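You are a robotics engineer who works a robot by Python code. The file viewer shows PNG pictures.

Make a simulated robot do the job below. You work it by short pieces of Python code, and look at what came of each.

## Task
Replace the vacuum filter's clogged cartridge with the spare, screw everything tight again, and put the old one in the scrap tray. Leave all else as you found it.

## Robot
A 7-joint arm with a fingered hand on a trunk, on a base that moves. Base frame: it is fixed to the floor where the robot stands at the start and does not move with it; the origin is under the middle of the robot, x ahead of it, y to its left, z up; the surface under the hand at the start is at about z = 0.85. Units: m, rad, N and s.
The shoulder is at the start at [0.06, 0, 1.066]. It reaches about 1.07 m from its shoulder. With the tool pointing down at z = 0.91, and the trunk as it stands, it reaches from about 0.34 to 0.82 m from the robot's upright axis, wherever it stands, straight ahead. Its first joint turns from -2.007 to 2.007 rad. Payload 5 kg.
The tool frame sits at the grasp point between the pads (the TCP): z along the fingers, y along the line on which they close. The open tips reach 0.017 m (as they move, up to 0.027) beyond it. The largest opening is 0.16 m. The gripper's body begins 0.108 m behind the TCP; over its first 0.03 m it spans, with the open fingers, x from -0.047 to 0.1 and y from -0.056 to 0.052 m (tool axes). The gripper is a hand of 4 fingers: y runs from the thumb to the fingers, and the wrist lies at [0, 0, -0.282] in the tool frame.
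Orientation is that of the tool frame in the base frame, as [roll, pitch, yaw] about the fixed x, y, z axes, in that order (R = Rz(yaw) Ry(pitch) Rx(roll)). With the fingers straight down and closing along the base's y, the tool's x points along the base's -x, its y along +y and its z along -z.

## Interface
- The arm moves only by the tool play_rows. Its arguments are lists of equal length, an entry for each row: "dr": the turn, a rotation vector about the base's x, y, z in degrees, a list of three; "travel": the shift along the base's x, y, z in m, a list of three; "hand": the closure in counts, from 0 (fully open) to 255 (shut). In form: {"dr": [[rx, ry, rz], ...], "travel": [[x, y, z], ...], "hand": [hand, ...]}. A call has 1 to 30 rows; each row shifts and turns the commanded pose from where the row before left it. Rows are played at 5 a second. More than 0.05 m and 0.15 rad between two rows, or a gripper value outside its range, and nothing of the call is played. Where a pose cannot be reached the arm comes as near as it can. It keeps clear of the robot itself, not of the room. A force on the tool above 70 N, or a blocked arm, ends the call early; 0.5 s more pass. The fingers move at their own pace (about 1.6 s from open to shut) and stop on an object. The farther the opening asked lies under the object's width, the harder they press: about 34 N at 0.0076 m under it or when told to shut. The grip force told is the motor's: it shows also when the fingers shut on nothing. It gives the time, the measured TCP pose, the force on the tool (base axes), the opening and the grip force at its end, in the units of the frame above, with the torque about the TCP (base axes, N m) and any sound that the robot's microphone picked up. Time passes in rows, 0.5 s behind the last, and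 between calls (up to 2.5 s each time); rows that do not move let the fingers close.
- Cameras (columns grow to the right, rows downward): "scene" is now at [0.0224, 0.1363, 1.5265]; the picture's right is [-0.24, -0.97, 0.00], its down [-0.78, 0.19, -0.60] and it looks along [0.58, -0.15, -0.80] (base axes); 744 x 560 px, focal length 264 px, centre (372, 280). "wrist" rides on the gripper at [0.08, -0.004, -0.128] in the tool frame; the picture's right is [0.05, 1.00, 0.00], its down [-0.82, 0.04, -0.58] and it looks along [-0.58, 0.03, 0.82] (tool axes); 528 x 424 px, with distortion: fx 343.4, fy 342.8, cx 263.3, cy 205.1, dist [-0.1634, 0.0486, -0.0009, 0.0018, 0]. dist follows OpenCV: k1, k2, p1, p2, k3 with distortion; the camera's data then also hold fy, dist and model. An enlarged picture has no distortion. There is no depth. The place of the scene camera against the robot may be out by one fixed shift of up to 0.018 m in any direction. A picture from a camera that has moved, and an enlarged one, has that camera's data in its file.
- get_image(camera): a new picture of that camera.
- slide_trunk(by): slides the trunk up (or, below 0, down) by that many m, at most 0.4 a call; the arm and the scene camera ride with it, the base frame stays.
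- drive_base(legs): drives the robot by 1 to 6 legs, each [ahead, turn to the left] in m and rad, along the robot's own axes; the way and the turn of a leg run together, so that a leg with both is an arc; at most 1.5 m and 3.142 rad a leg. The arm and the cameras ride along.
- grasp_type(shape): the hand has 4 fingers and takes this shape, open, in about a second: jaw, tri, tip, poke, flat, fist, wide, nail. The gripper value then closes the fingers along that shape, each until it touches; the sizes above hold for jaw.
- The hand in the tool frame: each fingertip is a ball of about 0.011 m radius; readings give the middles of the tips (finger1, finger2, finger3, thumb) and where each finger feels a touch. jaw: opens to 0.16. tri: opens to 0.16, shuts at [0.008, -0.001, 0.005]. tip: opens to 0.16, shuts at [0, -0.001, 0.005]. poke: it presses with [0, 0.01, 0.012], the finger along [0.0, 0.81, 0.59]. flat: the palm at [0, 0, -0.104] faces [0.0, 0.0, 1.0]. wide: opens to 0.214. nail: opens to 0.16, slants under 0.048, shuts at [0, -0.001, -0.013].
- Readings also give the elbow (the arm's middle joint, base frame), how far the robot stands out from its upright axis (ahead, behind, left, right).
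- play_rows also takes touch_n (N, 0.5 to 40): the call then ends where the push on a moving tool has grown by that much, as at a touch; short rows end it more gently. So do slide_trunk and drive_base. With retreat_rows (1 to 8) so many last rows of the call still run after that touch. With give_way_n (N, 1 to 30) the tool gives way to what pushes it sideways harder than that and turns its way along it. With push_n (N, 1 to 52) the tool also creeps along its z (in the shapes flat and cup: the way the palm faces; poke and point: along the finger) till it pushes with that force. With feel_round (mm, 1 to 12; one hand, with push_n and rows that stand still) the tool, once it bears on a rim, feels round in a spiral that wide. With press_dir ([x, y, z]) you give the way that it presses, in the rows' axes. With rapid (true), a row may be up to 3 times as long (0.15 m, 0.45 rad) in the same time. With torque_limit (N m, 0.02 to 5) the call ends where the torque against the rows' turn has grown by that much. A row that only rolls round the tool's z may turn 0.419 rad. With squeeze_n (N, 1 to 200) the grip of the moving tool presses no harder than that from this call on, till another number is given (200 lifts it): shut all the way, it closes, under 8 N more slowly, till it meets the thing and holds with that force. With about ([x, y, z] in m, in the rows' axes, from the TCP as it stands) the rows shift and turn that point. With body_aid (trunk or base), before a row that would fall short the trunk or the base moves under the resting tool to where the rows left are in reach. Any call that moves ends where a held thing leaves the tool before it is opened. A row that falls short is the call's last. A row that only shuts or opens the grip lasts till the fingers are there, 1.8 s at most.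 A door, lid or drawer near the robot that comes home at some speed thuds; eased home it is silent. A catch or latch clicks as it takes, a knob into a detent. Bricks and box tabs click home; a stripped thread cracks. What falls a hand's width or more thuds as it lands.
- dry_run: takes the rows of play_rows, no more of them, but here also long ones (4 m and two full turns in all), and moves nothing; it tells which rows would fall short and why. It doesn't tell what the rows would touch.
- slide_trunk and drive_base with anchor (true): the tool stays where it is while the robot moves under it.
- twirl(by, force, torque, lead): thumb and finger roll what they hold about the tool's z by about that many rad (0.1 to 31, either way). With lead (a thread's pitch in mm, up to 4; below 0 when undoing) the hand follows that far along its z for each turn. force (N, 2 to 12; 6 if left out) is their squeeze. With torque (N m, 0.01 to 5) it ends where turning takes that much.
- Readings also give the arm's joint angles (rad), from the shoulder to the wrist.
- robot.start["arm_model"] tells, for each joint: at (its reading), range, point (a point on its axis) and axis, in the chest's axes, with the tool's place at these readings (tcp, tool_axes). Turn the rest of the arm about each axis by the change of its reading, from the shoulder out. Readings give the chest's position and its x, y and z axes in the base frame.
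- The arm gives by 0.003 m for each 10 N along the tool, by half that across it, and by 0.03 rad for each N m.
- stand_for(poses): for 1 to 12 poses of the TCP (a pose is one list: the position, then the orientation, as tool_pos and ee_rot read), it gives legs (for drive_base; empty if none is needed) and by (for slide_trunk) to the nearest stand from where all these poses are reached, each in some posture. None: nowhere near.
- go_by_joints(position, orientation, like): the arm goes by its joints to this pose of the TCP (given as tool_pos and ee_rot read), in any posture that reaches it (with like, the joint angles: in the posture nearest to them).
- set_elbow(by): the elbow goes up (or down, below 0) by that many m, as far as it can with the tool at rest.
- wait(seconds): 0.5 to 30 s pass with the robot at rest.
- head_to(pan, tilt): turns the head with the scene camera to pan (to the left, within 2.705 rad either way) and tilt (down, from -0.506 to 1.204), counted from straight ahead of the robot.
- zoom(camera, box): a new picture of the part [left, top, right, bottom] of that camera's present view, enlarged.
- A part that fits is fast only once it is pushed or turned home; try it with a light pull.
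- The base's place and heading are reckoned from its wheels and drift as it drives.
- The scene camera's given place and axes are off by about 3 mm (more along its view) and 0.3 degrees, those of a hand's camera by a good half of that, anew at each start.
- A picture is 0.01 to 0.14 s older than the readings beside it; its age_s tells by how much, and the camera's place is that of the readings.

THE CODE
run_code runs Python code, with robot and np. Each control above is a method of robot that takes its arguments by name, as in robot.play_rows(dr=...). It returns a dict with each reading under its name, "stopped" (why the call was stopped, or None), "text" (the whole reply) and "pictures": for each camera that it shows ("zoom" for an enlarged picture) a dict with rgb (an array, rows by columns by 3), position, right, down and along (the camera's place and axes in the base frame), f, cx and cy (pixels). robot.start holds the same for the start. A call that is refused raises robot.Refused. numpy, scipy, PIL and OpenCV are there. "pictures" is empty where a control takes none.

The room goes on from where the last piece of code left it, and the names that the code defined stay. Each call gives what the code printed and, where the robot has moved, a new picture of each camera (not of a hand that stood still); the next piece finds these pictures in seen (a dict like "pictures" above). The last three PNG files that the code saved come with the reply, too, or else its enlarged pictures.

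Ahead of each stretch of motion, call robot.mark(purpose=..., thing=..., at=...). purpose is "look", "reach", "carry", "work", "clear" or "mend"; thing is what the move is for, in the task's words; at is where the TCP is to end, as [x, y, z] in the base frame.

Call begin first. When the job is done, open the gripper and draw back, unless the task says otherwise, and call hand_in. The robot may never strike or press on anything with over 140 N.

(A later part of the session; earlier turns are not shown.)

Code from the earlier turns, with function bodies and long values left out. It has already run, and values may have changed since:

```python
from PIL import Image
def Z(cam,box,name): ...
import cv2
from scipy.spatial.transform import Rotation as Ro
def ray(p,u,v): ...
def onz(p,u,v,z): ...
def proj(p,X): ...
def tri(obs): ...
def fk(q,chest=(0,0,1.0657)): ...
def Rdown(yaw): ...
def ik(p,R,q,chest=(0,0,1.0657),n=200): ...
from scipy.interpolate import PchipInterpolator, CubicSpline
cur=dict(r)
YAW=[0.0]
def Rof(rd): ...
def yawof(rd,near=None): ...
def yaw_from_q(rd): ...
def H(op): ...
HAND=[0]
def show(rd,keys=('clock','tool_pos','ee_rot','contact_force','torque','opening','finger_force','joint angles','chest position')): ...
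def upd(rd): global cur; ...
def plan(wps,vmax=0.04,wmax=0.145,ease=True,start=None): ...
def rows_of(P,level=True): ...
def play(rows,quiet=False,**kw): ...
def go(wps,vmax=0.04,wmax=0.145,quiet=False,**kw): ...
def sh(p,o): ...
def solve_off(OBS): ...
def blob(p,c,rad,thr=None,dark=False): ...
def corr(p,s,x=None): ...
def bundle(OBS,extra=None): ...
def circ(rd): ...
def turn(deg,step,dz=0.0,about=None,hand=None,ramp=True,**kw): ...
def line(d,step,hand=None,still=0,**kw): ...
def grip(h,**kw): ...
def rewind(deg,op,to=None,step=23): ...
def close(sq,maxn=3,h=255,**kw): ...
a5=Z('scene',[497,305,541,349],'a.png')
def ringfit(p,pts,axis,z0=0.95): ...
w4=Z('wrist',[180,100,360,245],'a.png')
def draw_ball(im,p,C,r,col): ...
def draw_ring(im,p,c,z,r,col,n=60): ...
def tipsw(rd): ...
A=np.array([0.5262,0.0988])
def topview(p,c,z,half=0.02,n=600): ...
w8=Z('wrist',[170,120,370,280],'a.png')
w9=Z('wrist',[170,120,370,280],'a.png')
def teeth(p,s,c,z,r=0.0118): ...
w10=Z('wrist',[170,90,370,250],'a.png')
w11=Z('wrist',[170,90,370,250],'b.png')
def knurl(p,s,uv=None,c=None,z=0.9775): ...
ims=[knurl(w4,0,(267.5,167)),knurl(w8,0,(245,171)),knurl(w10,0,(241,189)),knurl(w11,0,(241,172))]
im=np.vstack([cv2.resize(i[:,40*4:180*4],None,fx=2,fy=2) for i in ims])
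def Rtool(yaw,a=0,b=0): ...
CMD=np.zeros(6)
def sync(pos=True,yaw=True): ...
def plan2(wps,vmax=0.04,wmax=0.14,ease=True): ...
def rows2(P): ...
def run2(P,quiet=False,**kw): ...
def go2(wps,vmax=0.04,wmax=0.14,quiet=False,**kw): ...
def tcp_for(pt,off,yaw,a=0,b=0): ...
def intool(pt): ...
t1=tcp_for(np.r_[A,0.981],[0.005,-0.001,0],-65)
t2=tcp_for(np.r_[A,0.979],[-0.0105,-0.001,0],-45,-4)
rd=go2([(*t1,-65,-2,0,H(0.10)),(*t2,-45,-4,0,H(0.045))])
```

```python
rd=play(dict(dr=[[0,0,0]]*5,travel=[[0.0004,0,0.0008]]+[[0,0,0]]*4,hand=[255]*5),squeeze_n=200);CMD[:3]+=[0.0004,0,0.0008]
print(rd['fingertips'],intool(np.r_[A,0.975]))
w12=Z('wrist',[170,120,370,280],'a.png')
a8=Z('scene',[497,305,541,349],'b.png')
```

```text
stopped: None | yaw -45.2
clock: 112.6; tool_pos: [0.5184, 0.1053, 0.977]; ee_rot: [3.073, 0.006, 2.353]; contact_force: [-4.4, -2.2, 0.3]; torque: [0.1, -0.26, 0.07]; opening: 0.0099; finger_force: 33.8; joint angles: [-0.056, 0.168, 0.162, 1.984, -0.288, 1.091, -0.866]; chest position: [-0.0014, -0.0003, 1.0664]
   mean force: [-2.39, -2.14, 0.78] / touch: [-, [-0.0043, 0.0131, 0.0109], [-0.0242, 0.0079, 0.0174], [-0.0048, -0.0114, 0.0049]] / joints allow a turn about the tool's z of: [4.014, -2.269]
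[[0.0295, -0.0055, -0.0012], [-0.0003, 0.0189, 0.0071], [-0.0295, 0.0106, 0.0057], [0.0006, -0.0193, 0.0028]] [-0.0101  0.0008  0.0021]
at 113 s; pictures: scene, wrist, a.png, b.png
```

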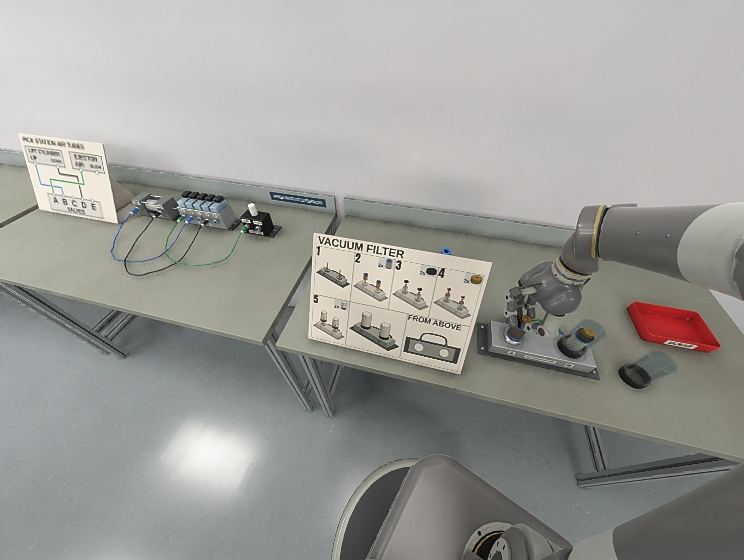

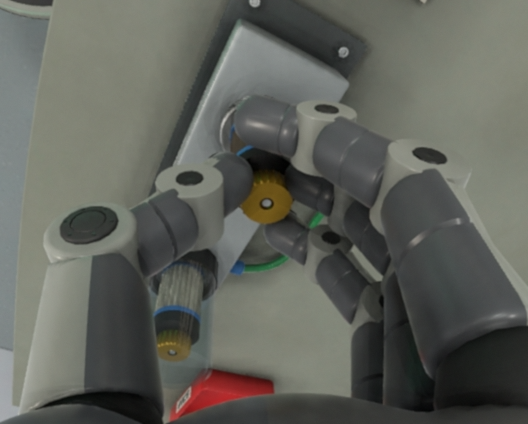

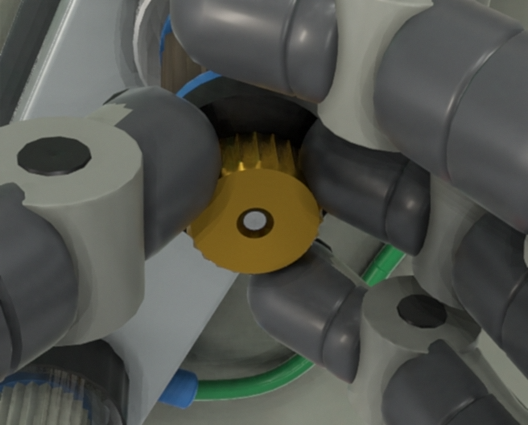

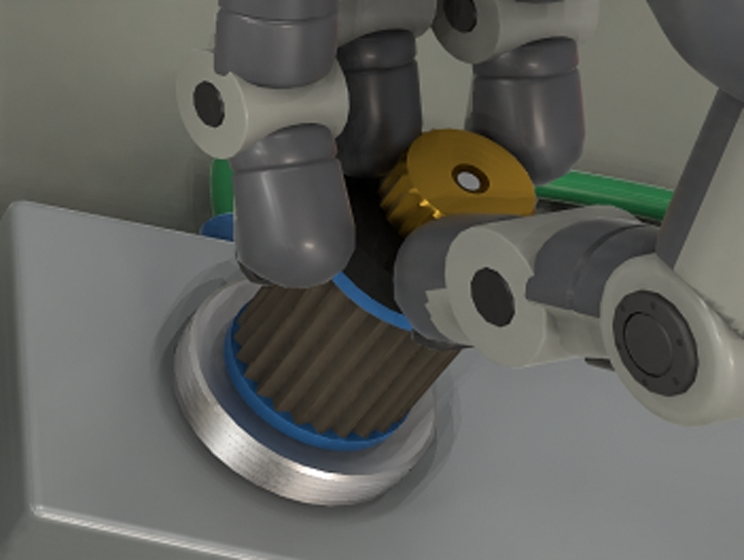

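```python
def spin(deg,step,dz=0.0,pivot=None,first=None,hand=None,quiet=False,**kw):
    """turn about the vertical through pivot (base xy), keeping CMD up to date"""
    pv=np.array(A if pivot is None else pivot)[:2]
    n=int(np.ceil(abs(deg)/step));w=np.r_[0.5,np.ones(max(n-1,0)),0.5];s=np.r_[0,np.cumsum(w)/w.sum()]
    h=HAND[0] if hand is None else hand
    P=[]
    for k,a in enumerate(s):
        th=np.radians(deg)*a;c,sn=np.cos(th),np.sin(th);r=CMD[:2]-pv
        e=np.zeros(3) if first is None else np.array(first)*min(1,k/2)
        P.append([pv[0]+c*r[0]-sn*r[1]+e[0],pv[1]+sn*r[0]+c*r[1]+e[1],CMD[2]+dz*a+e[2],CMD[3]+th,CMD[4],CMD[5],h])
    rd=run2(np.array(P),quiet=quiet,**kw)
    F=np.array(rd.get('mean force',rd['contact_force']));rr_=np.r_[pv,0]-np.r_[rd['tool_pos'][:2],0]
    if not quiet: print('   tau about pivot',round(rd['torque'][2]-np.cross(rr_,F)[2],3),'pivot in tool',intool(np.r_[pv,rd['tool_pos'][2]]),rd['fingertips'])
    return rd
robot.mark(purpose='work',thing='nut of filter A',at=[0.515,0.103,0.98])
rd=spin(24,3.5,first=[0,0,0.0012],torque_limit=1.3)
w13=Z('wrist',[170,120,370,280],'b.png')
a9=Z('scene',[497,305,541,349],'c.png')
```

```text
stopped: None | yaw -21.8
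clock: 114.9; tool_pos: [0.5169, 0.0985, 0.9783]; ee_rot: [3.071, 0.007, 2.76]; contact_force: [-1.6, -7.3, -1.8]; torque: [0.1, -0.17, -0.22]; opening: 0.0087; finger_force: 33.6; joint angles: [0.002, 0.173, 0.199, 1.977, -0.276, 1.115, -1.311]; chest position: [-0.0008, -0.0006, 1.0664]
   touch: [-, [-0.0041, 0.0131, 0.0105], [-0.0235, 0.0055, 0.0168], [-0.0027, -0.0088, 0.0032]] / joints allow a turn about the tool's z of: [4.363, -1.745]
   cmd [0.5171 0.1037 0.981 ] [-21.  -4.   0.] err [-0.0002 -0.0052 -0.0027]
   tau about pivot -0.153 pivot in tool [-0.0085  0.0037  0.0003] [[0.0304, -0.006, -0.0007], [-0.0006, 0.0203, 0.0068], [-0.03, 0.0073, 0.0057], [-0.0002, -0.018, 0.0022]]
at 115 s; pictures: scene, wrist, b.png, c.png
```

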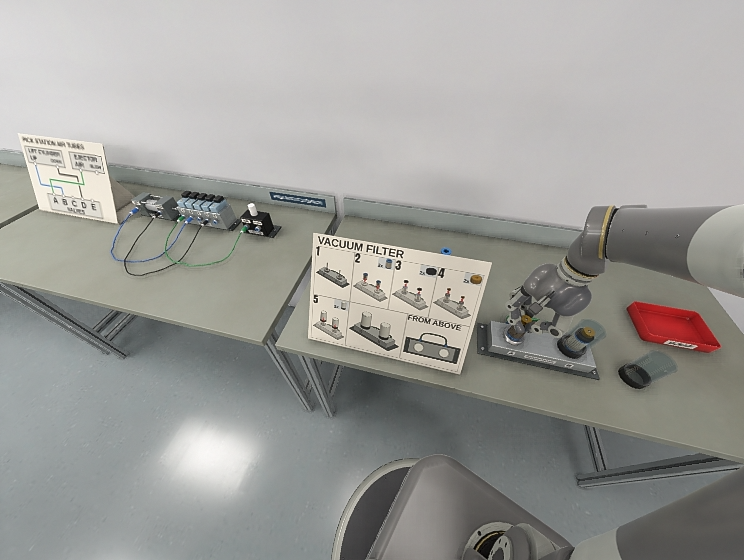

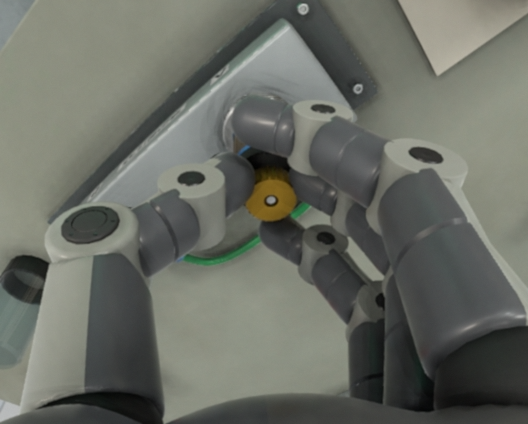

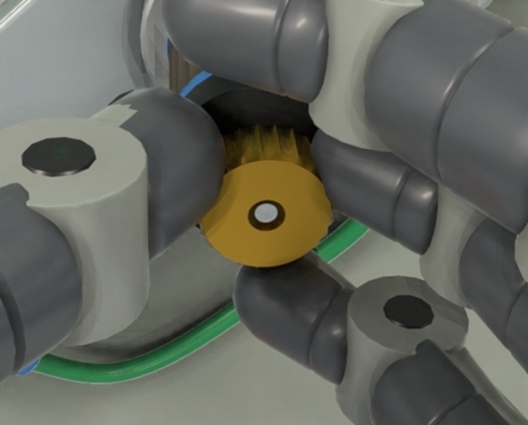

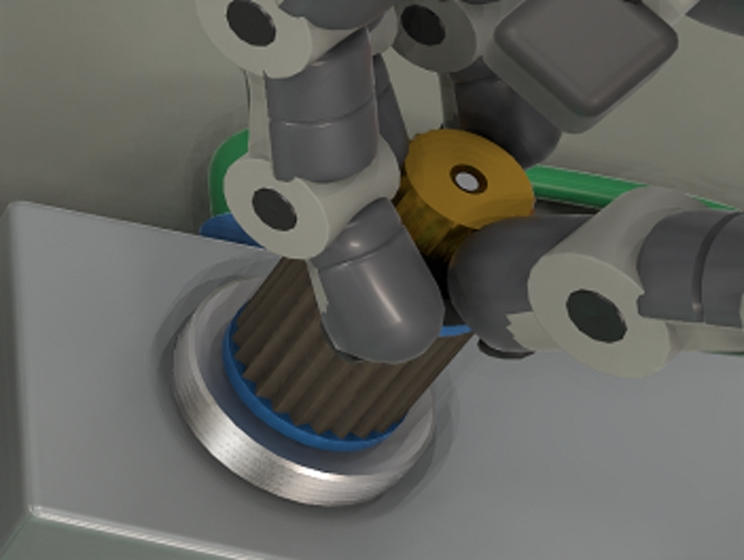

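```python
w13b=Z('wrist',[226,155,316,227],'c.png')
ims=[knurl(w4,0,(267.5,167)),knurl(w9,0,(219,211)),knurl(w12,0,(255,223)),knurl(w13,0,(266.5,215))]
im=np.vstack([cv2.resize(i[:,90*4:230*4],None,fx=2,fy=2) for i in ims])
Image.fromarray(im).point(lambda v:min(255,int(v*1.9))).save('a.png')
ims=[cv2.resize(p['rgb'][100:300,360:570],None,fx=2.4,fy=2.4,interpolation=cv2.INTER_CUBIC) for p in (a5,a8,a9)]
Image.fromarray(np.hstack(ims)).point(lambda v:min(255,int(v*1.6))).save('b.png')
```

```text
at 115 s; pictures: c.png, a.png, b.png
```

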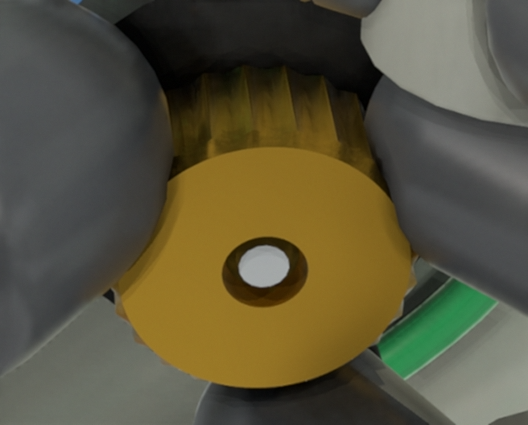

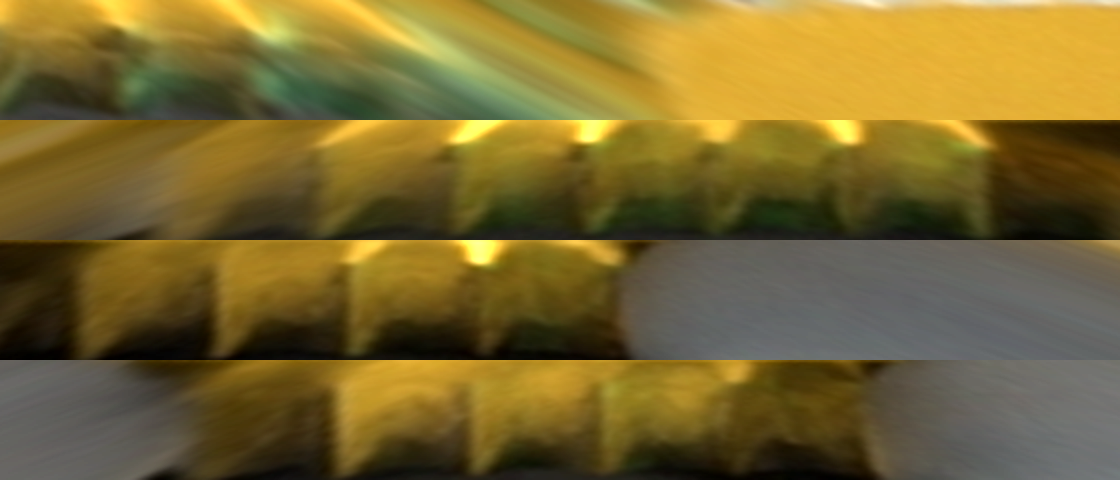

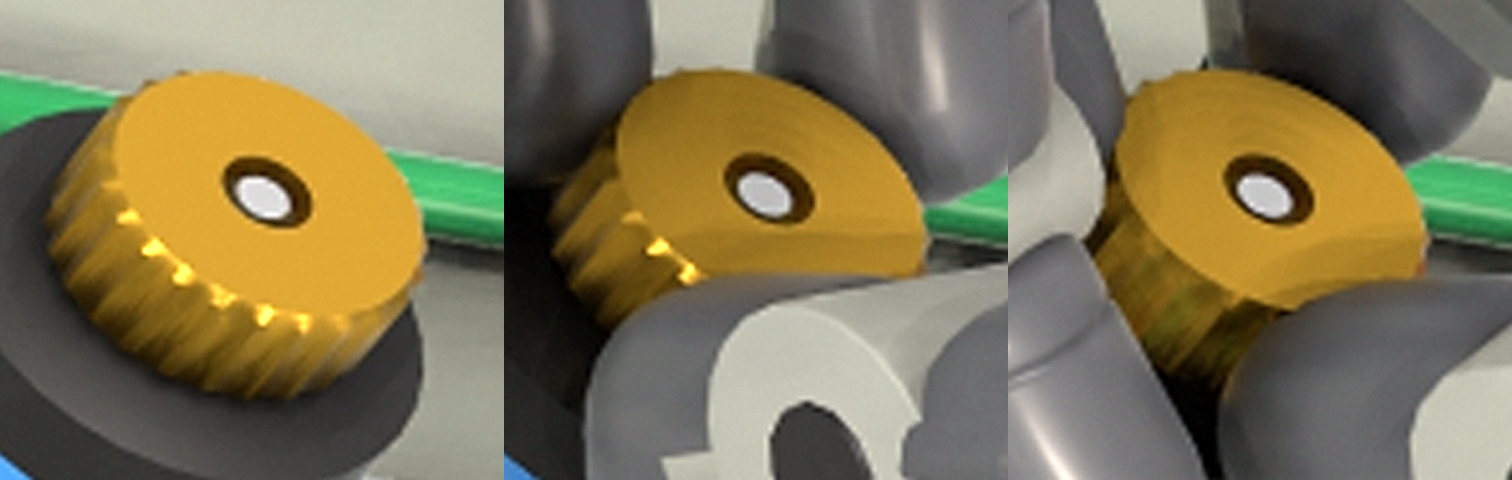

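```python
rd=spin(22.5,4,first=[0,-0.002,0.0008],torque_limit=1.3)
w14=Z('wrist',[226,155,316,227],'b.png')
a10=Z('scene',[497,305,541,349],'c.png')
Image.fromarray(np.hstack([w13b['rgb'],w14['rgb']])).point(lambda v:min(255,int(v*1.6))).save('a.png')
ims=[cv2.resize(p['rgb'][100:300,360:570],None,fx=2.4,fy=2.4,interpolation=cv2.INTER_CUBIC) for p in (a8,a9,a10)]
Image.fromarray(np.hstack(ims)).point(lambda v:min(255,int(v*1.6))).save('b.png')
```

```text
stopped: None | yaw 1.2
clock: 116.7; tool_pos: [0.5152, 0.0936, 0.9786]; ee_rot: [3.07, -0.002, -3.12]; contact_force: [-4.5, -5.7, -0.7]; torque: [0.14, -0.01, -0.24]; opening: 0.0061; finger_force: 33.5; joint angles: [0.052, 0.188, 0.237, 1.957, -0.286, 1.162, -1.744]; chest position: [-0.001, -0.0005, 1.0664]
   touch: [-, [-0.0039, 0.0175, 0.0125], [-0.0222, 0.0038, 0.0016], [-0.0047, -0.0077, 0.003]] / joints allow a turn about the tool's z of: [4.887, -1.222]
   cmd [0.516  0.0978 0.9818] [ 1.5 -4.   0. ] err [-0.0008 -0.0042 -0.0032]
   tau about pivot -0.201 pivot in tool [-0.0111  0.005   0.0003] [[0.0299, -0.0072, -0.0018], [-0.0006, 0.0203, 0.0082], [-0.0299, -0.0013, 0.0017], [-0.0002, -0.0161, 0.0021]]
at 117 s; pictures: scene, wrist, c.png, a.png, b.png
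```

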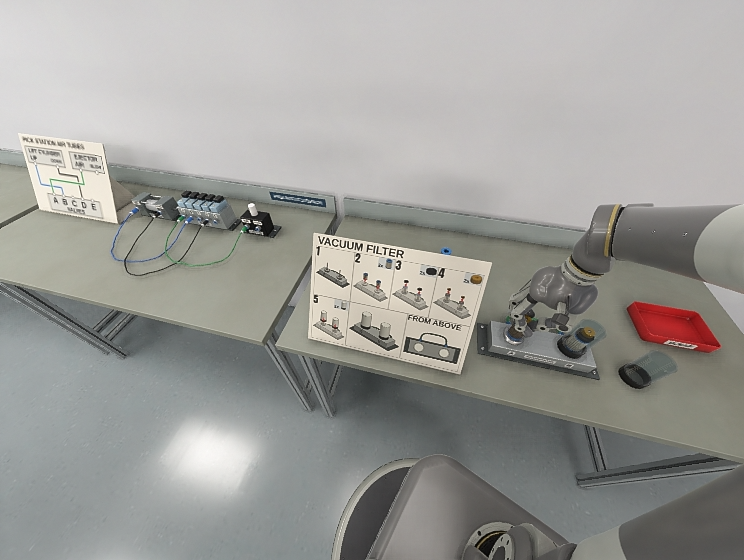

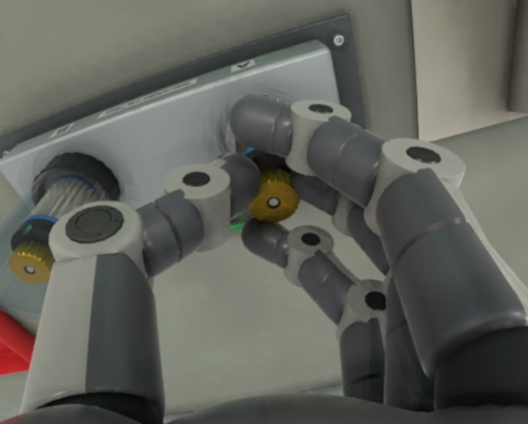

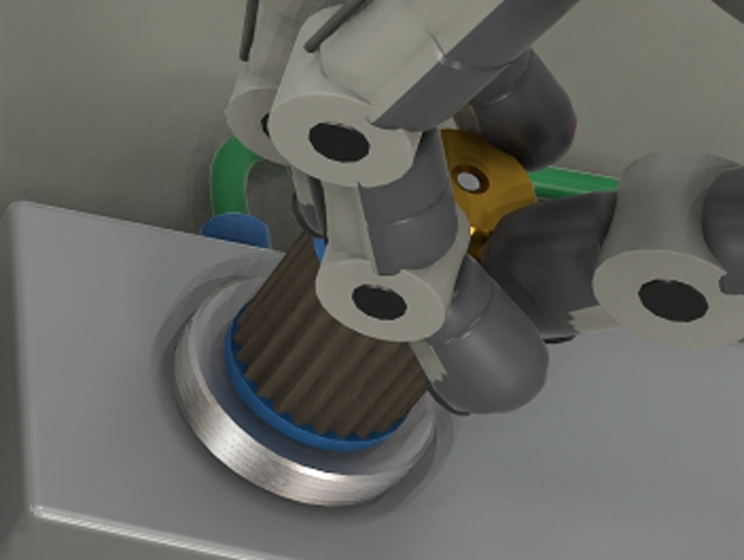

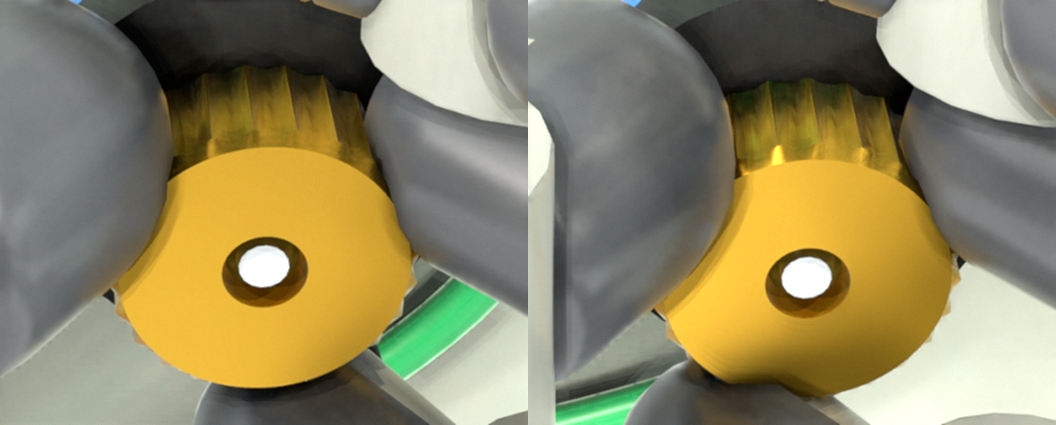

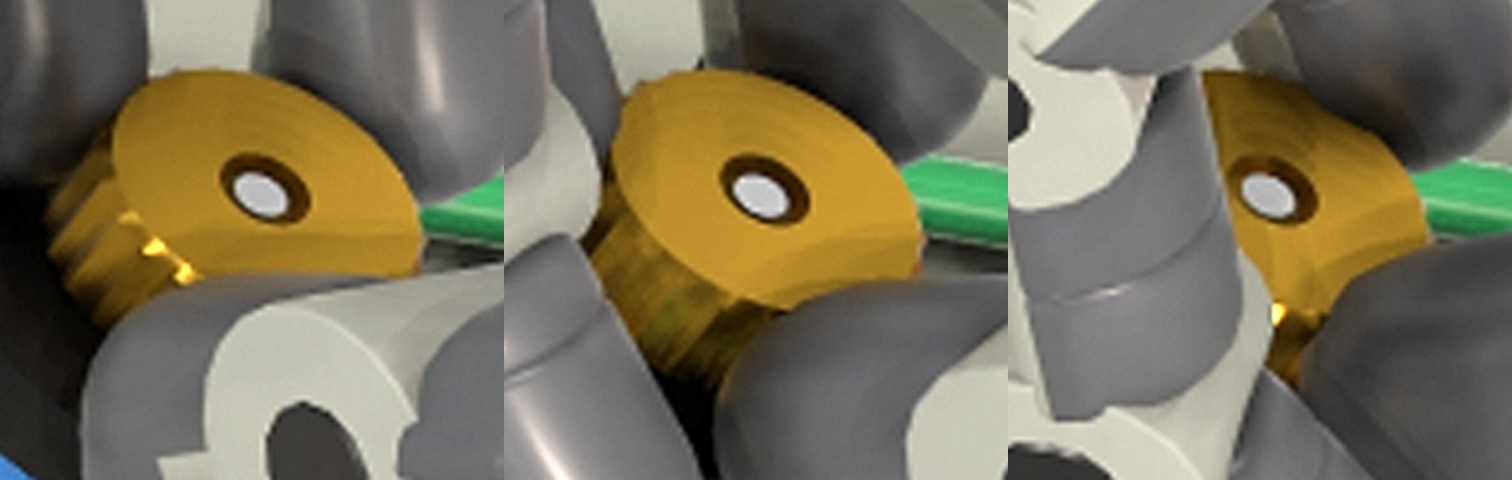

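```python
robot.mark(purpose='mend',thing='nut of filter A',at=[0.528,0.095,0.98])
rd=grip(H(0.046),quiet=True)
t2=tcp_for(np.r_[A,0.975],[0.0045,0.001,0.005],-40,-8,-5);print(t2);t2[2]=0.9805
rd=go2([(*t2,-40,-8,-5,H(0.046))],wmax=0.12)
print(rd['fingertips'],intool(np.r_[A,0.975]),np.array(tipsw(rd)))
```

```text
[0.5282 0.0949 0.9802]
stopped: None | yaw -40.5
clock: 120.8; tool_pos: [0.528, 0.0936, 0.9814]; ee_rot: [3.004, 0.083, 2.429]; contact_force: [-0.2, 0.6, 0.1]; torque: [0.03, 0.02, 0.0]; opening: 0.0467; finger_force: 0.1; joint angles: [-0.024, 0.119, 0.171, 2.046, -0.253, 0.956, -0.927]; chest position: [-0.0009, 0.0, 1.0664]
   joints allow a turn about the tool's z of: [4.014, -2.094]
   cmd [0.5282 0.0949 0.9805] [-40.  -8.  -5.] err [-0.0002 -0.0013  0.0009]
[[0.0298, 0.0337, 0.0058], [-0.0007, 0.0337, 0.0054], [-0.0299, 0.0339, 0.0067], [-0.0004, -0.0364, 0.0048]] [0.0053 0.0019 0.0063] [[0.5279 0.1388 0.9778]
 [0.5509 0.1189 0.9807]
 [0.5732 0.1001 0.9819]
 [0.5058 0.066  0.9717]]
at 121 s; pictures: scene, wrist
```

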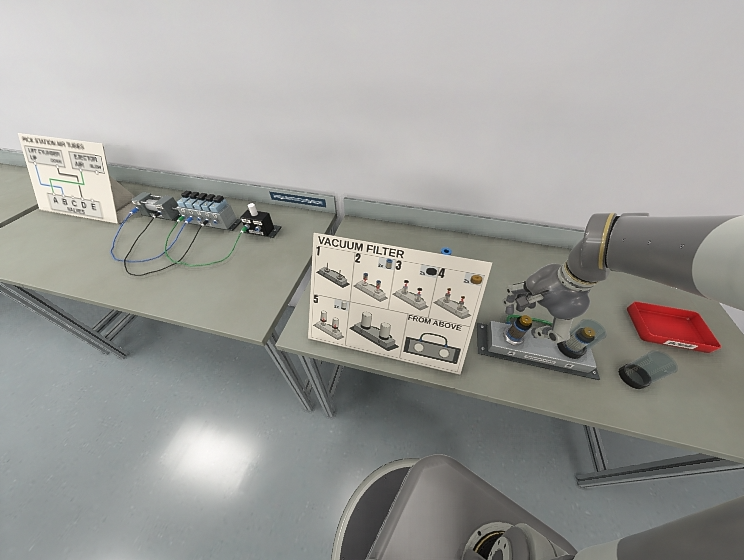

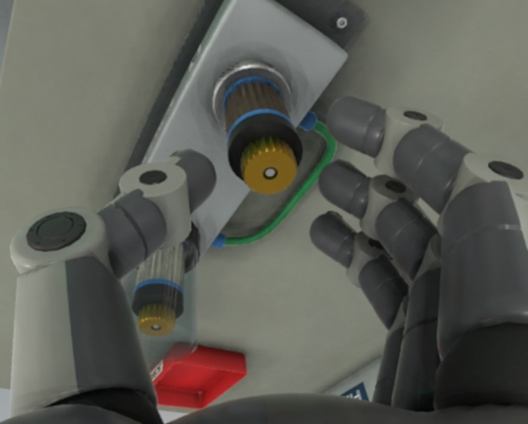

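```python
d=np.array([-0.0003,0.0008,-0.0012])
rd=play(dict(dr=[[0,0,0]]*5,travel=[d.tolist()]+[[0,0,0]]*4,hand=[255]*5));CMD[:3]+=d
print(rd['fingertips'],intool(np.r_[A,0.975]),np.array(tipsw(rd)))
w15=Z('wrist',[170,110,370,270],'a.png')
a11=Z('scene',[497,305,541,349],'b.png')
```

```text
stopped: None | yaw -40.3
clock: 122.3; tool_pos: [0.5286, 0.0946, 0.98]; ee_rot: [3.005, 0.08, 2.432]; contact_force: [-0.1, 0.4, 1.3]; torque: [-0.02, -0.01, 0.01]; opening: 0.0211; finger_force: 0.0; joint angles: [-0.024, 0.12, 0.173, 2.047, -0.251, 0.953, -0.927]; chest position: [-0.001, -0.0001, 1.0664]
   mean force: [0.07, -0.26, 0.19] / joints allow a turn about the tool's z of: [4.014, -2.094]
[[0.03, 0.0166, 0.0061], [0.0, 0.0237, 0.0077], [-0.0299, 0.0144, 0.0058], [0.0004, -0.0256, 0.0045]] [0.0049 0.001  0.0048] [[0.5174 0.127  0.9738]
 [0.5448 0.113  0.9756]
 [0.5612 0.0864 0.9786]
 [0.5127 0.0757 0.972 ]]
at 123 s; pictures: scene, wrist, a.png, b.png
```

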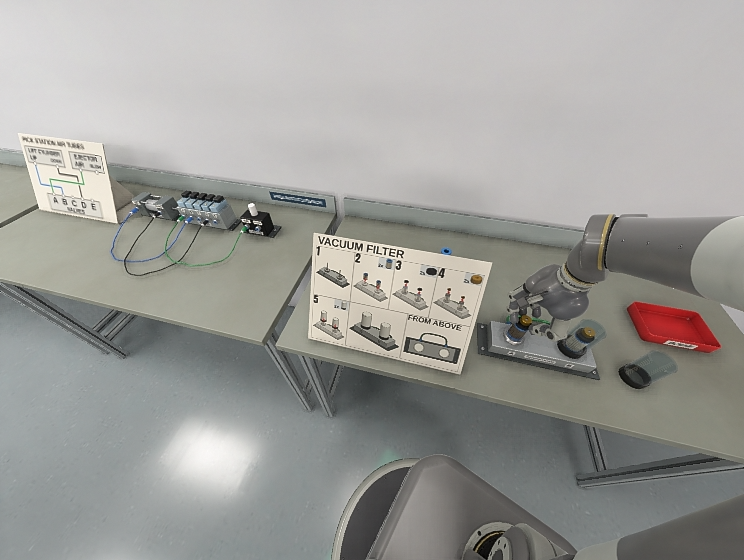

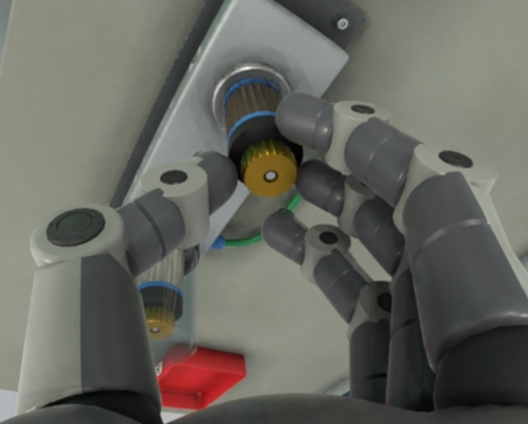

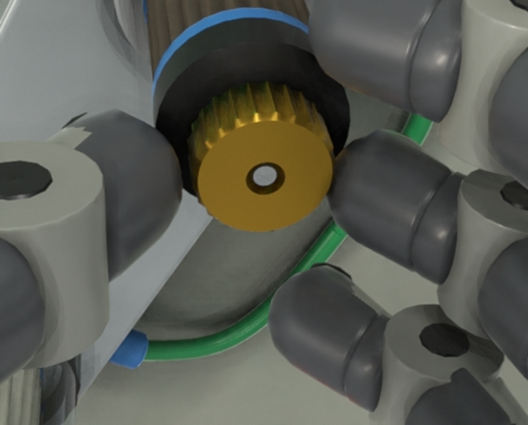

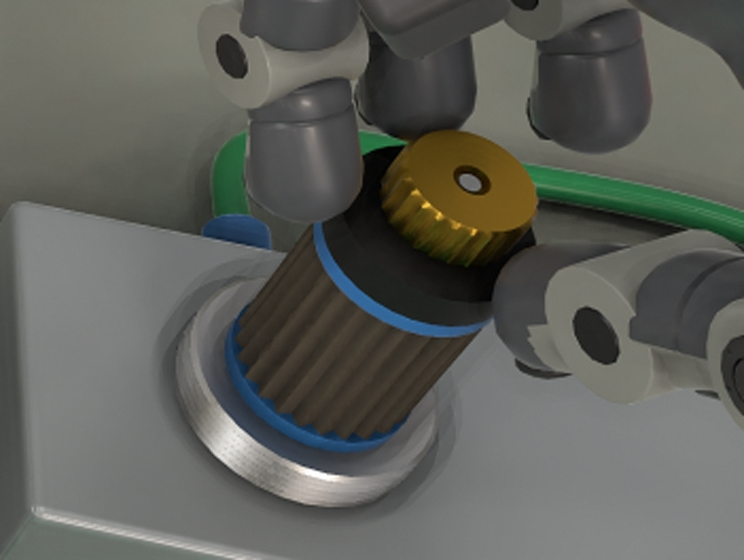

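```python
rd=play(dict(dr=[[0,0,0]]*3,travel=[[0,0,0]]*3,hand=[255]*3))
print(rd['fingertips'],intool(np.r_[A,0.975]),np.array(tipsw(rd)))
w15=Z('wrist',[170,110,370,270],'a.png')
a11b=Z('scene',[497,305,541,349],'b.png')
```

```text
stopped: None | yaw -40.6
clock: 124.1; tool_pos: [0.5264, 0.0911, 0.9789]; ee_rot: [3.004, 0.079, 2.428]; contact_force: [-4.0, -6.7, 0.8]; torque: [0.0, -0.04, -0.08]; opening: 0.0098; finger_force: 33.6; joint angles: [-0.021, 0.12, 0.169, 2.053, -0.251, 0.951, -0.929]; chest position: [0.0001, -0.0007, 1.065]
   mean force: [-2.25, -4.47, 0.29] / touch: [-, [0.0026, 0.0156, 0.0053], -, [0.0021, -0.0077, 0.0034]] / joints allow a turn about the tool's z of: [4.014, -2.094]
[[0.0305, -0.008, -0.0006], [-0.0002, 0.0228, 0.0065], [-0.0303, -0.0114, -0.0022], [-0.0006, -0.0165, 0.0006]] [0.0055 0.0052 0.0042] [[0.4982 0.1049 0.976 ]
 [0.5421 0.1085 0.9756]
 [0.5416 0.0626 0.9819]
 [0.5164 0.0783 0.9761]]
at 124 s; pictures: scene, wrist, a.png, b.png
```

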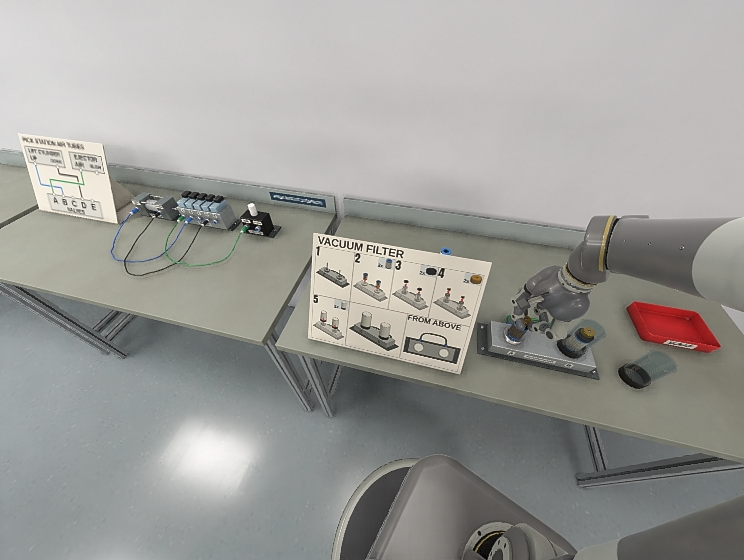

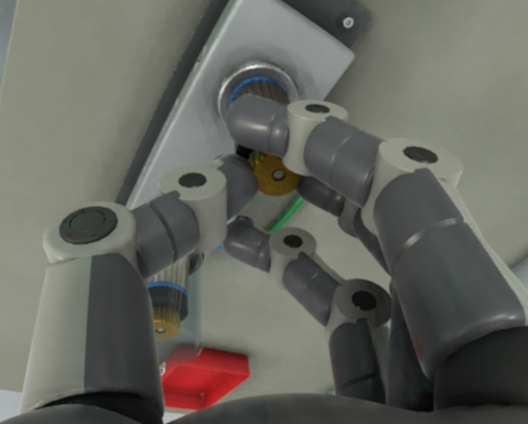

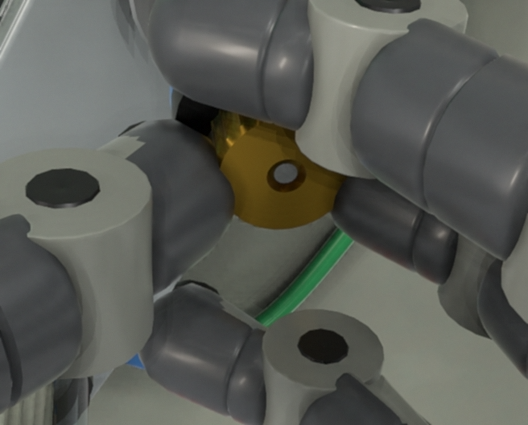

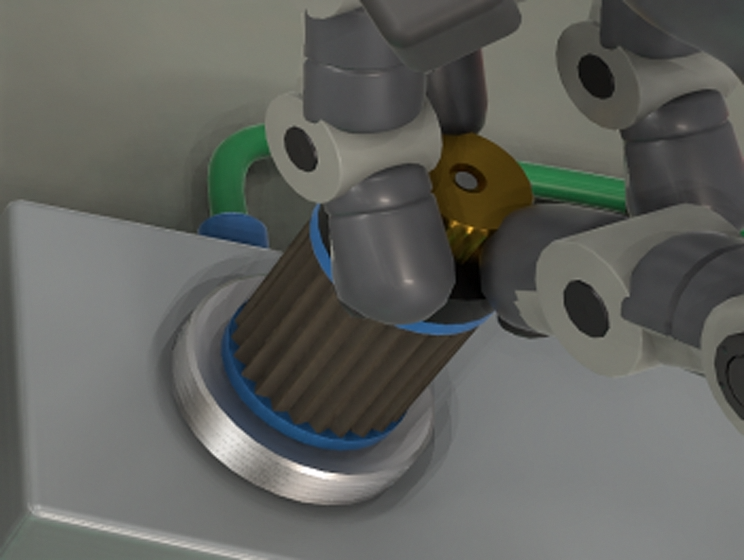

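```python
def spin_to(deg,n,off0=None,off1=None,nshift=4,dz=0,quiet=False,**kw):
    """turn about rod A; the rod's commanded place in the tool goes from its present value to off1"""
    R0=Rtool(*CMD[3:]);zc=0.975
    o0=R0.T@(np.r_[A,zc]-CMD[:3]);o1=o0.copy()
    if off1 is not None:o1[:2]=off1
    w=np.r_[0.5,np.ones(n-2),0.5];s=np.r_[0,np.cumsum(w)/w.sum()];P=[]
    for k,a in enumerate(s):
        y=CMD[3]+np.radians(deg)*a;o=o0+(o1-o0)*min(1,k/nshift)
        p=np.r_[A,zc]-Rtool(y,CMD[4],CMD[5])@o;p[2]=CMD[2]+dz*a
        P.append([*p,y,CMD[4],CMD[5],HAND[0]])
    rd=run2(np.array(P),quiet=quiet,**kw)
    F=np.array(rd['contact_force']);rr_=np.r_[A,0]-np.r_[rd['tool_pos'][:2],0]
    if not quiet: print('   tau about rod',round(rd['torque'][2]-np.cross(rr_,F)[2],3),'F tool',Rof(rd).T@F,'rod in tool',intool(np.r_[A,zc]),rd['fingertips'])
    return rd
robot.mark(purpose='work',thing='nut of filter A',at=[0.535,0.092,0.98])
rd=spin_to(37.5,11,off1=[0.016,0.004],torque_limit=1.3)
w16=Z('wrist',[170,100,370,260],'a.png')
a12=Z('scene',[497,305,541,349],'b.png')
```

```text
stopped: None | yaw -3.3
clock: 126.8; tool_pos: [0.5438, 0.0909, 0.9809]; ee_rot: [3.002, 0.085, 3.078]; contact_force: [4.2, -4.5, 5.2]; torque: [0.0, 0.03, 0.05]; opening: 0.0001; finger_force: 34.1; joint angles: [0.091, 0.185, 0.229, 1.965, -0.18, 1.038, -1.721]; chest position: [0.0005, -0.0005, 1.0651]
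   touch: [[0.0265, -0.0027, 0.0002], -, -, -] / joints allow a turn about the tool's z of: [4.887, -1.396]
   cmd [0.5416 0.0934 0.9793] [-2.5 -8.  -5. ] err [ 0.0022 -0.0025  0.0016]
   tau about rod 0.004 F tool [-4.9028 -3.5149 -5.3421] rod in tool [0.0185 0.0061 0.0052] [[0.0298, -0.0147, -0.0051], [0.0004, 0.014, 0.0049], [-0.0299, -0.0105, -0.0011], [-0.0001, -0.0009, -0.0033]]
at 127 s; pictures: scene, wrist, a.png, b.png
```

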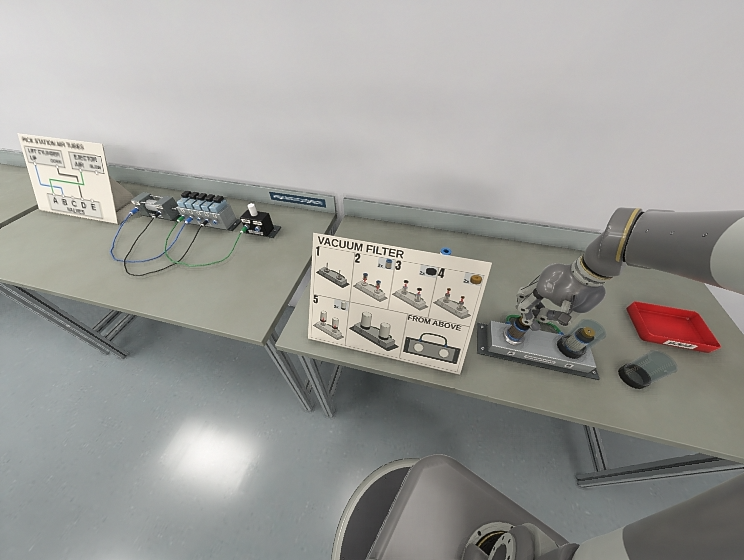

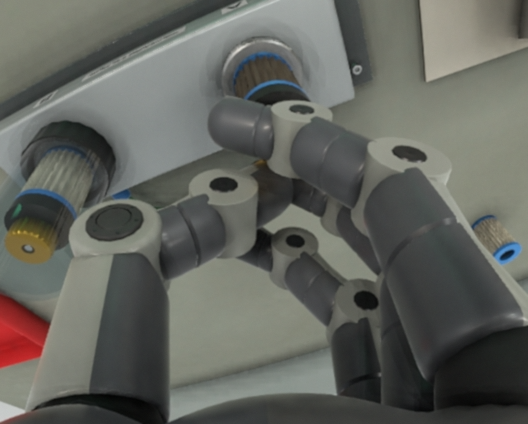

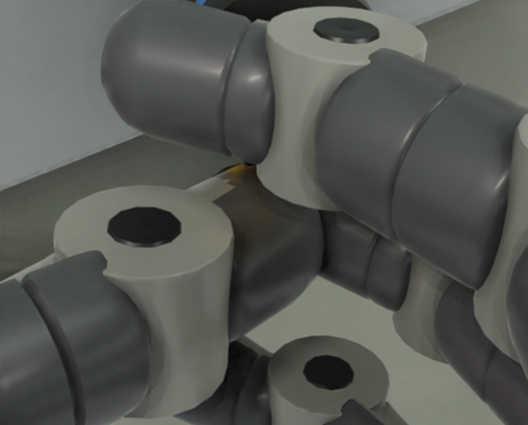

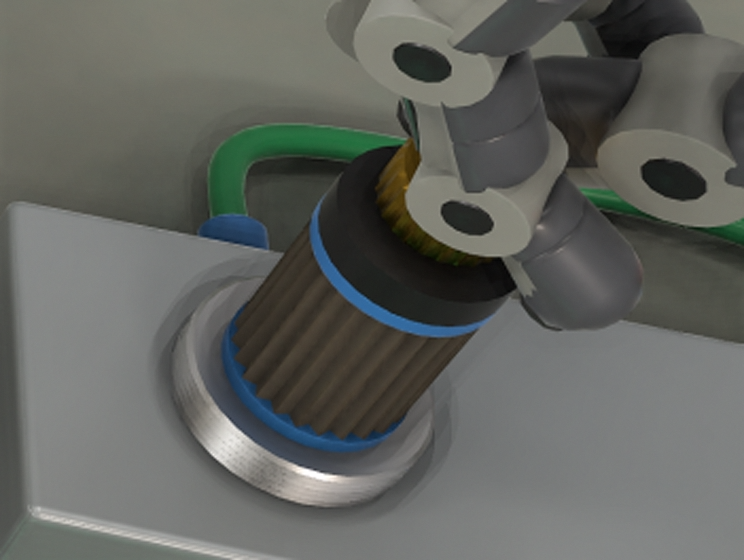

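```python
def align(p,ref):
    g=lambda q:cv2.cvtColor(q['rgb'][330:540,120:460],cv2.COLOR_RGB2GRAY).astype(np.float32)
    M=np.eye(2,3,dtype=np.float32)
    cv2.findTransformECC(g(ref),g(p),M,cv2.MOTION_TRANSLATION,(3,100,1e-6),None,5)
    return cv2.warpAffine(p['rgb'],M,(744,560),flags=cv2.INTER_CUBIC+cv2.WARP_INVERSE_MAP)
ims=[cv2.resize(align(p,a5)[150:290,360:510],None,fx=3.5,fy=3.5,interpolation=cv2.INTER_CUBIC) for p in (a5,a11,a12)]
Image.fromarray(np.hstack(ims)).point(lambda v:min(255,int(v*2.0))).save('a.png')
```

```text
at 127 s; pictures: a.png
```

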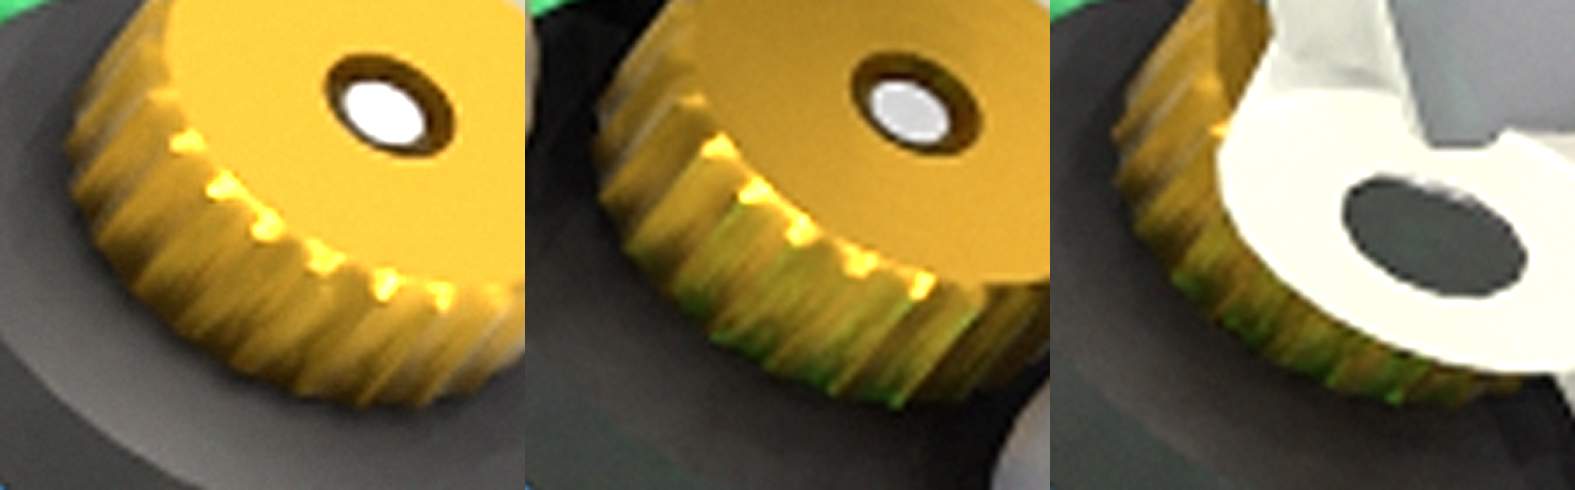

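```python
robot.mark(purpose='mend',thing='nut of filter A',at=[0.527,0.097,0.98])
t2=tcp_for(np.r_[A,0.975],[0.001,0.003,0.005],-42,-6,-2);t2[2]=0.980
p0=CMD[:3].copy()
rd=go2([(p0[0],p0[1],0.998,-4,-8,-5,H(0.02)),(t2[0]+0.002,t2[1],0.999,-36,-6,-2,H(0.046)),(*t2,-42,-6,-2,H(0.046))],vmax=0.008,wmax=0.11)
print(rd['fingertips'],intool(np.r_[A,0.975]))
a13=Z('scene',[497,305,541,349],'b.png')
```

```text
stopped: None | yaw -42.0
clock: 129.5; tool_pos: [0.5232, 0.0956, 0.9788]; ee_rot: [3.04, 0.036, 2.406]; contact_force: [0.4, -1.4, 0.2]; torque: [0.04, -0.07, 0.01]; opening: 0.0449; finger_force: 0.1; joint angles: [-0.017, 0.145, 0.178, 2.011, -0.265, 1.035, -0.93]; chest position: [0.0009, 0.0006, 1.0655]
   joints allow a turn about the tool's z of: [4.014, -2.094]
   cmd [0.5245 0.0956 0.98  ] [-42.  -6.  -2.] err [-0.0013 -0.     -0.0012]
[[0.03, 0.0321, 0.0054], [0.0003, 0.0331, 0.0063], [-0.0304, 0.0334, 0.0058], [-0.0006, -0.0355, 0.0042]] [0.0001 0.004  0.0042]
at 130 s; pictures: scene, wrist, b.png
```

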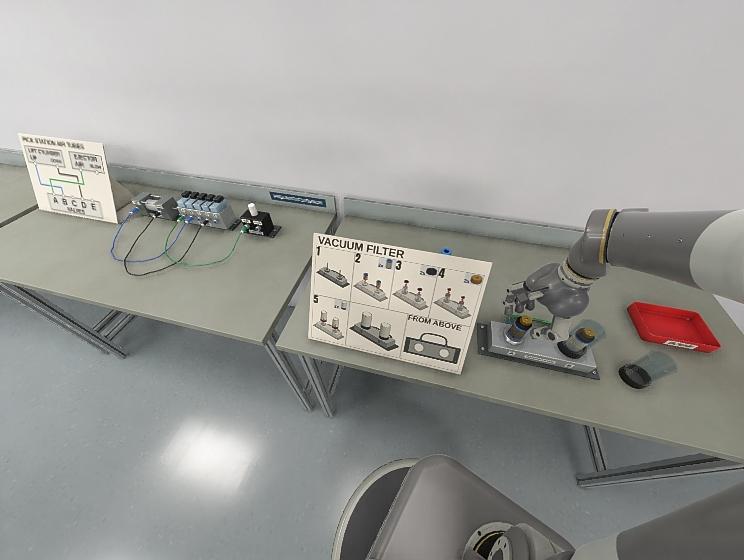

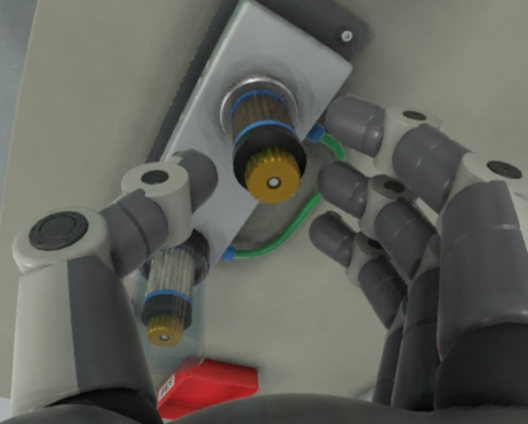

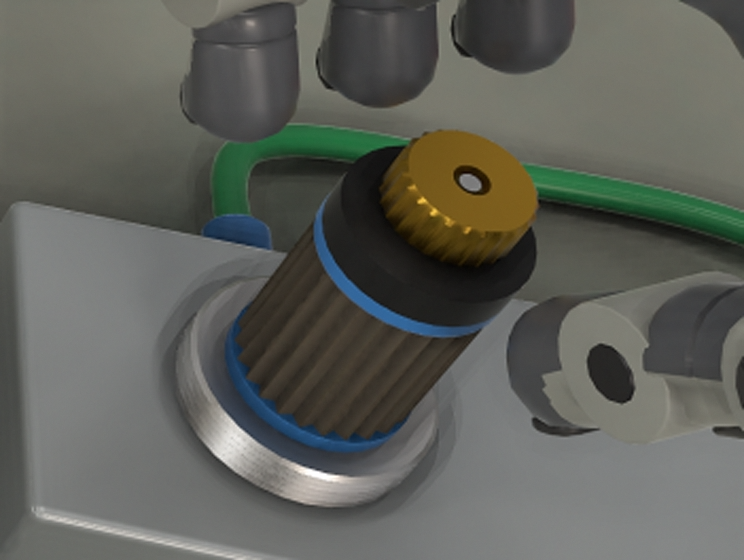

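```python
def shut(sq=200,n=5,quiet=False):
    rd=play(dict(dr=[[0,0,0]]*n,travel=[[0,0,0]]*n,hand=[255]*n),squeeze_n=sq,quiet=True)
    for i in range(4):
        if rd['finger_force']>0.88*min(sq,34):break
        rd=play(dict(dr=[[0,0,0]]*2,travel=[[0,0,0]]*2,hand=[255]*2),quiet=True)
    if not quiet: show(rd);print(rd['fingertips'])
    return rd
rd=shut(n=3)
print(intool(np.r_[A,0.975]))
w17=Z('wrist',[226,140,316,212],'c.png')
robot.mark(purpose='work',thing='nut of filter A',at=[0.527,0.096,0.98])
rd=spin_to(22.5,7,off1=[0.001,0.004],torque_limit=1.0)
w18=Z('wrist',[226,140,316,212],'c.png')
Image.fromarray(np.hstack([w17['rgb'],w18['rgb']])).point(lambda v:min(255,int(v*1.8))).save('a.png')
a14=Z('scene',[497,305,541,349],'c.png')
ims=[cv2.resize(align(p,a5)[120:290,360:550],None,fx=3.5,fy=3.5,interpolation=cv2.INTER_CUBIC) for p in (a13,a14)]
Image.fromarray(np.hstack(ims)).point(lambda v:min(255,int(v*2.0))).save('b.png')
```

```text
stopped: None | yaw -41.9
clock: 131.6; tool_pos: [0.5228, 0.0937, 0.9798]; ee_rot: [3.041, 0.034, 2.409]; contact_force: [-2.6, -4.4, -0.6]; torque: [-0.01, -0.01, -0.01]; opening: 0.0109; finger_force: 33.9; joint angles: [-0.017, 0.145, 0.176, 2.012, -0.265, 1.035, -0.93]; chest position: [0.0008, 0.0004, 1.0655]
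   mean force: [-0.38, -0.21, 0.35] / touch: [-, [0.0007, 0.0152, 0.0051], -, [0.0002, -0.0084, 0.0039]] / joints allow a turn about the tool's z of: [4.014, -2.094]
[[0.0295, 0.0038, 0.004], [-0.0006, 0.0236, 0.0056], [-0.0295, 0.005, 0.0035], [0.0, -0.0176, 0.0028]]
[0.001  0.0056 0.0054]
stopped: None | yaw -20.3
clock: 133.4; tool_pos: [0.5244, 0.0899, 0.9782]; ee_rot: [3.04, 0.033, 2.785]; contact_force: [-4.1, -7.2, 0.1]; torque: [0.03, 0.01, -0.17]; opening: 0.0084; finger_force: 34.3; joint angles: [0.04, 0.162, 0.208, 1.993, -0.241, 1.066, -1.367]; chest position: [0.0009, -0.0004, 1.0665]
   touch: [-, [-0.0002, 0.0189, 0.0063], -, [0.0004, -0.0039, 0.0031]] / joints allow a turn about the tool's z of: [4.538, -1.745]
   cmd [0.5255 0.0943 0.98  ] [-19.5  -6.   -2. ] err [-0.0011 -0.0044 -0.0018]
   tau about rod -0.194 F tool [ 1.3247 -8.1216 -0.9725] rod in tool [0.0015 0.0086 0.004 ] [[0.03, -0.0071, -0.0016], [0.0004, 0.0272, 0.0067], [-0.0304, -0.0057, -0.001], [0.0007, -0.0133, 0.0015]]
at 133 s; pictures: scene, wrist, a.png, c.png, b.png
```

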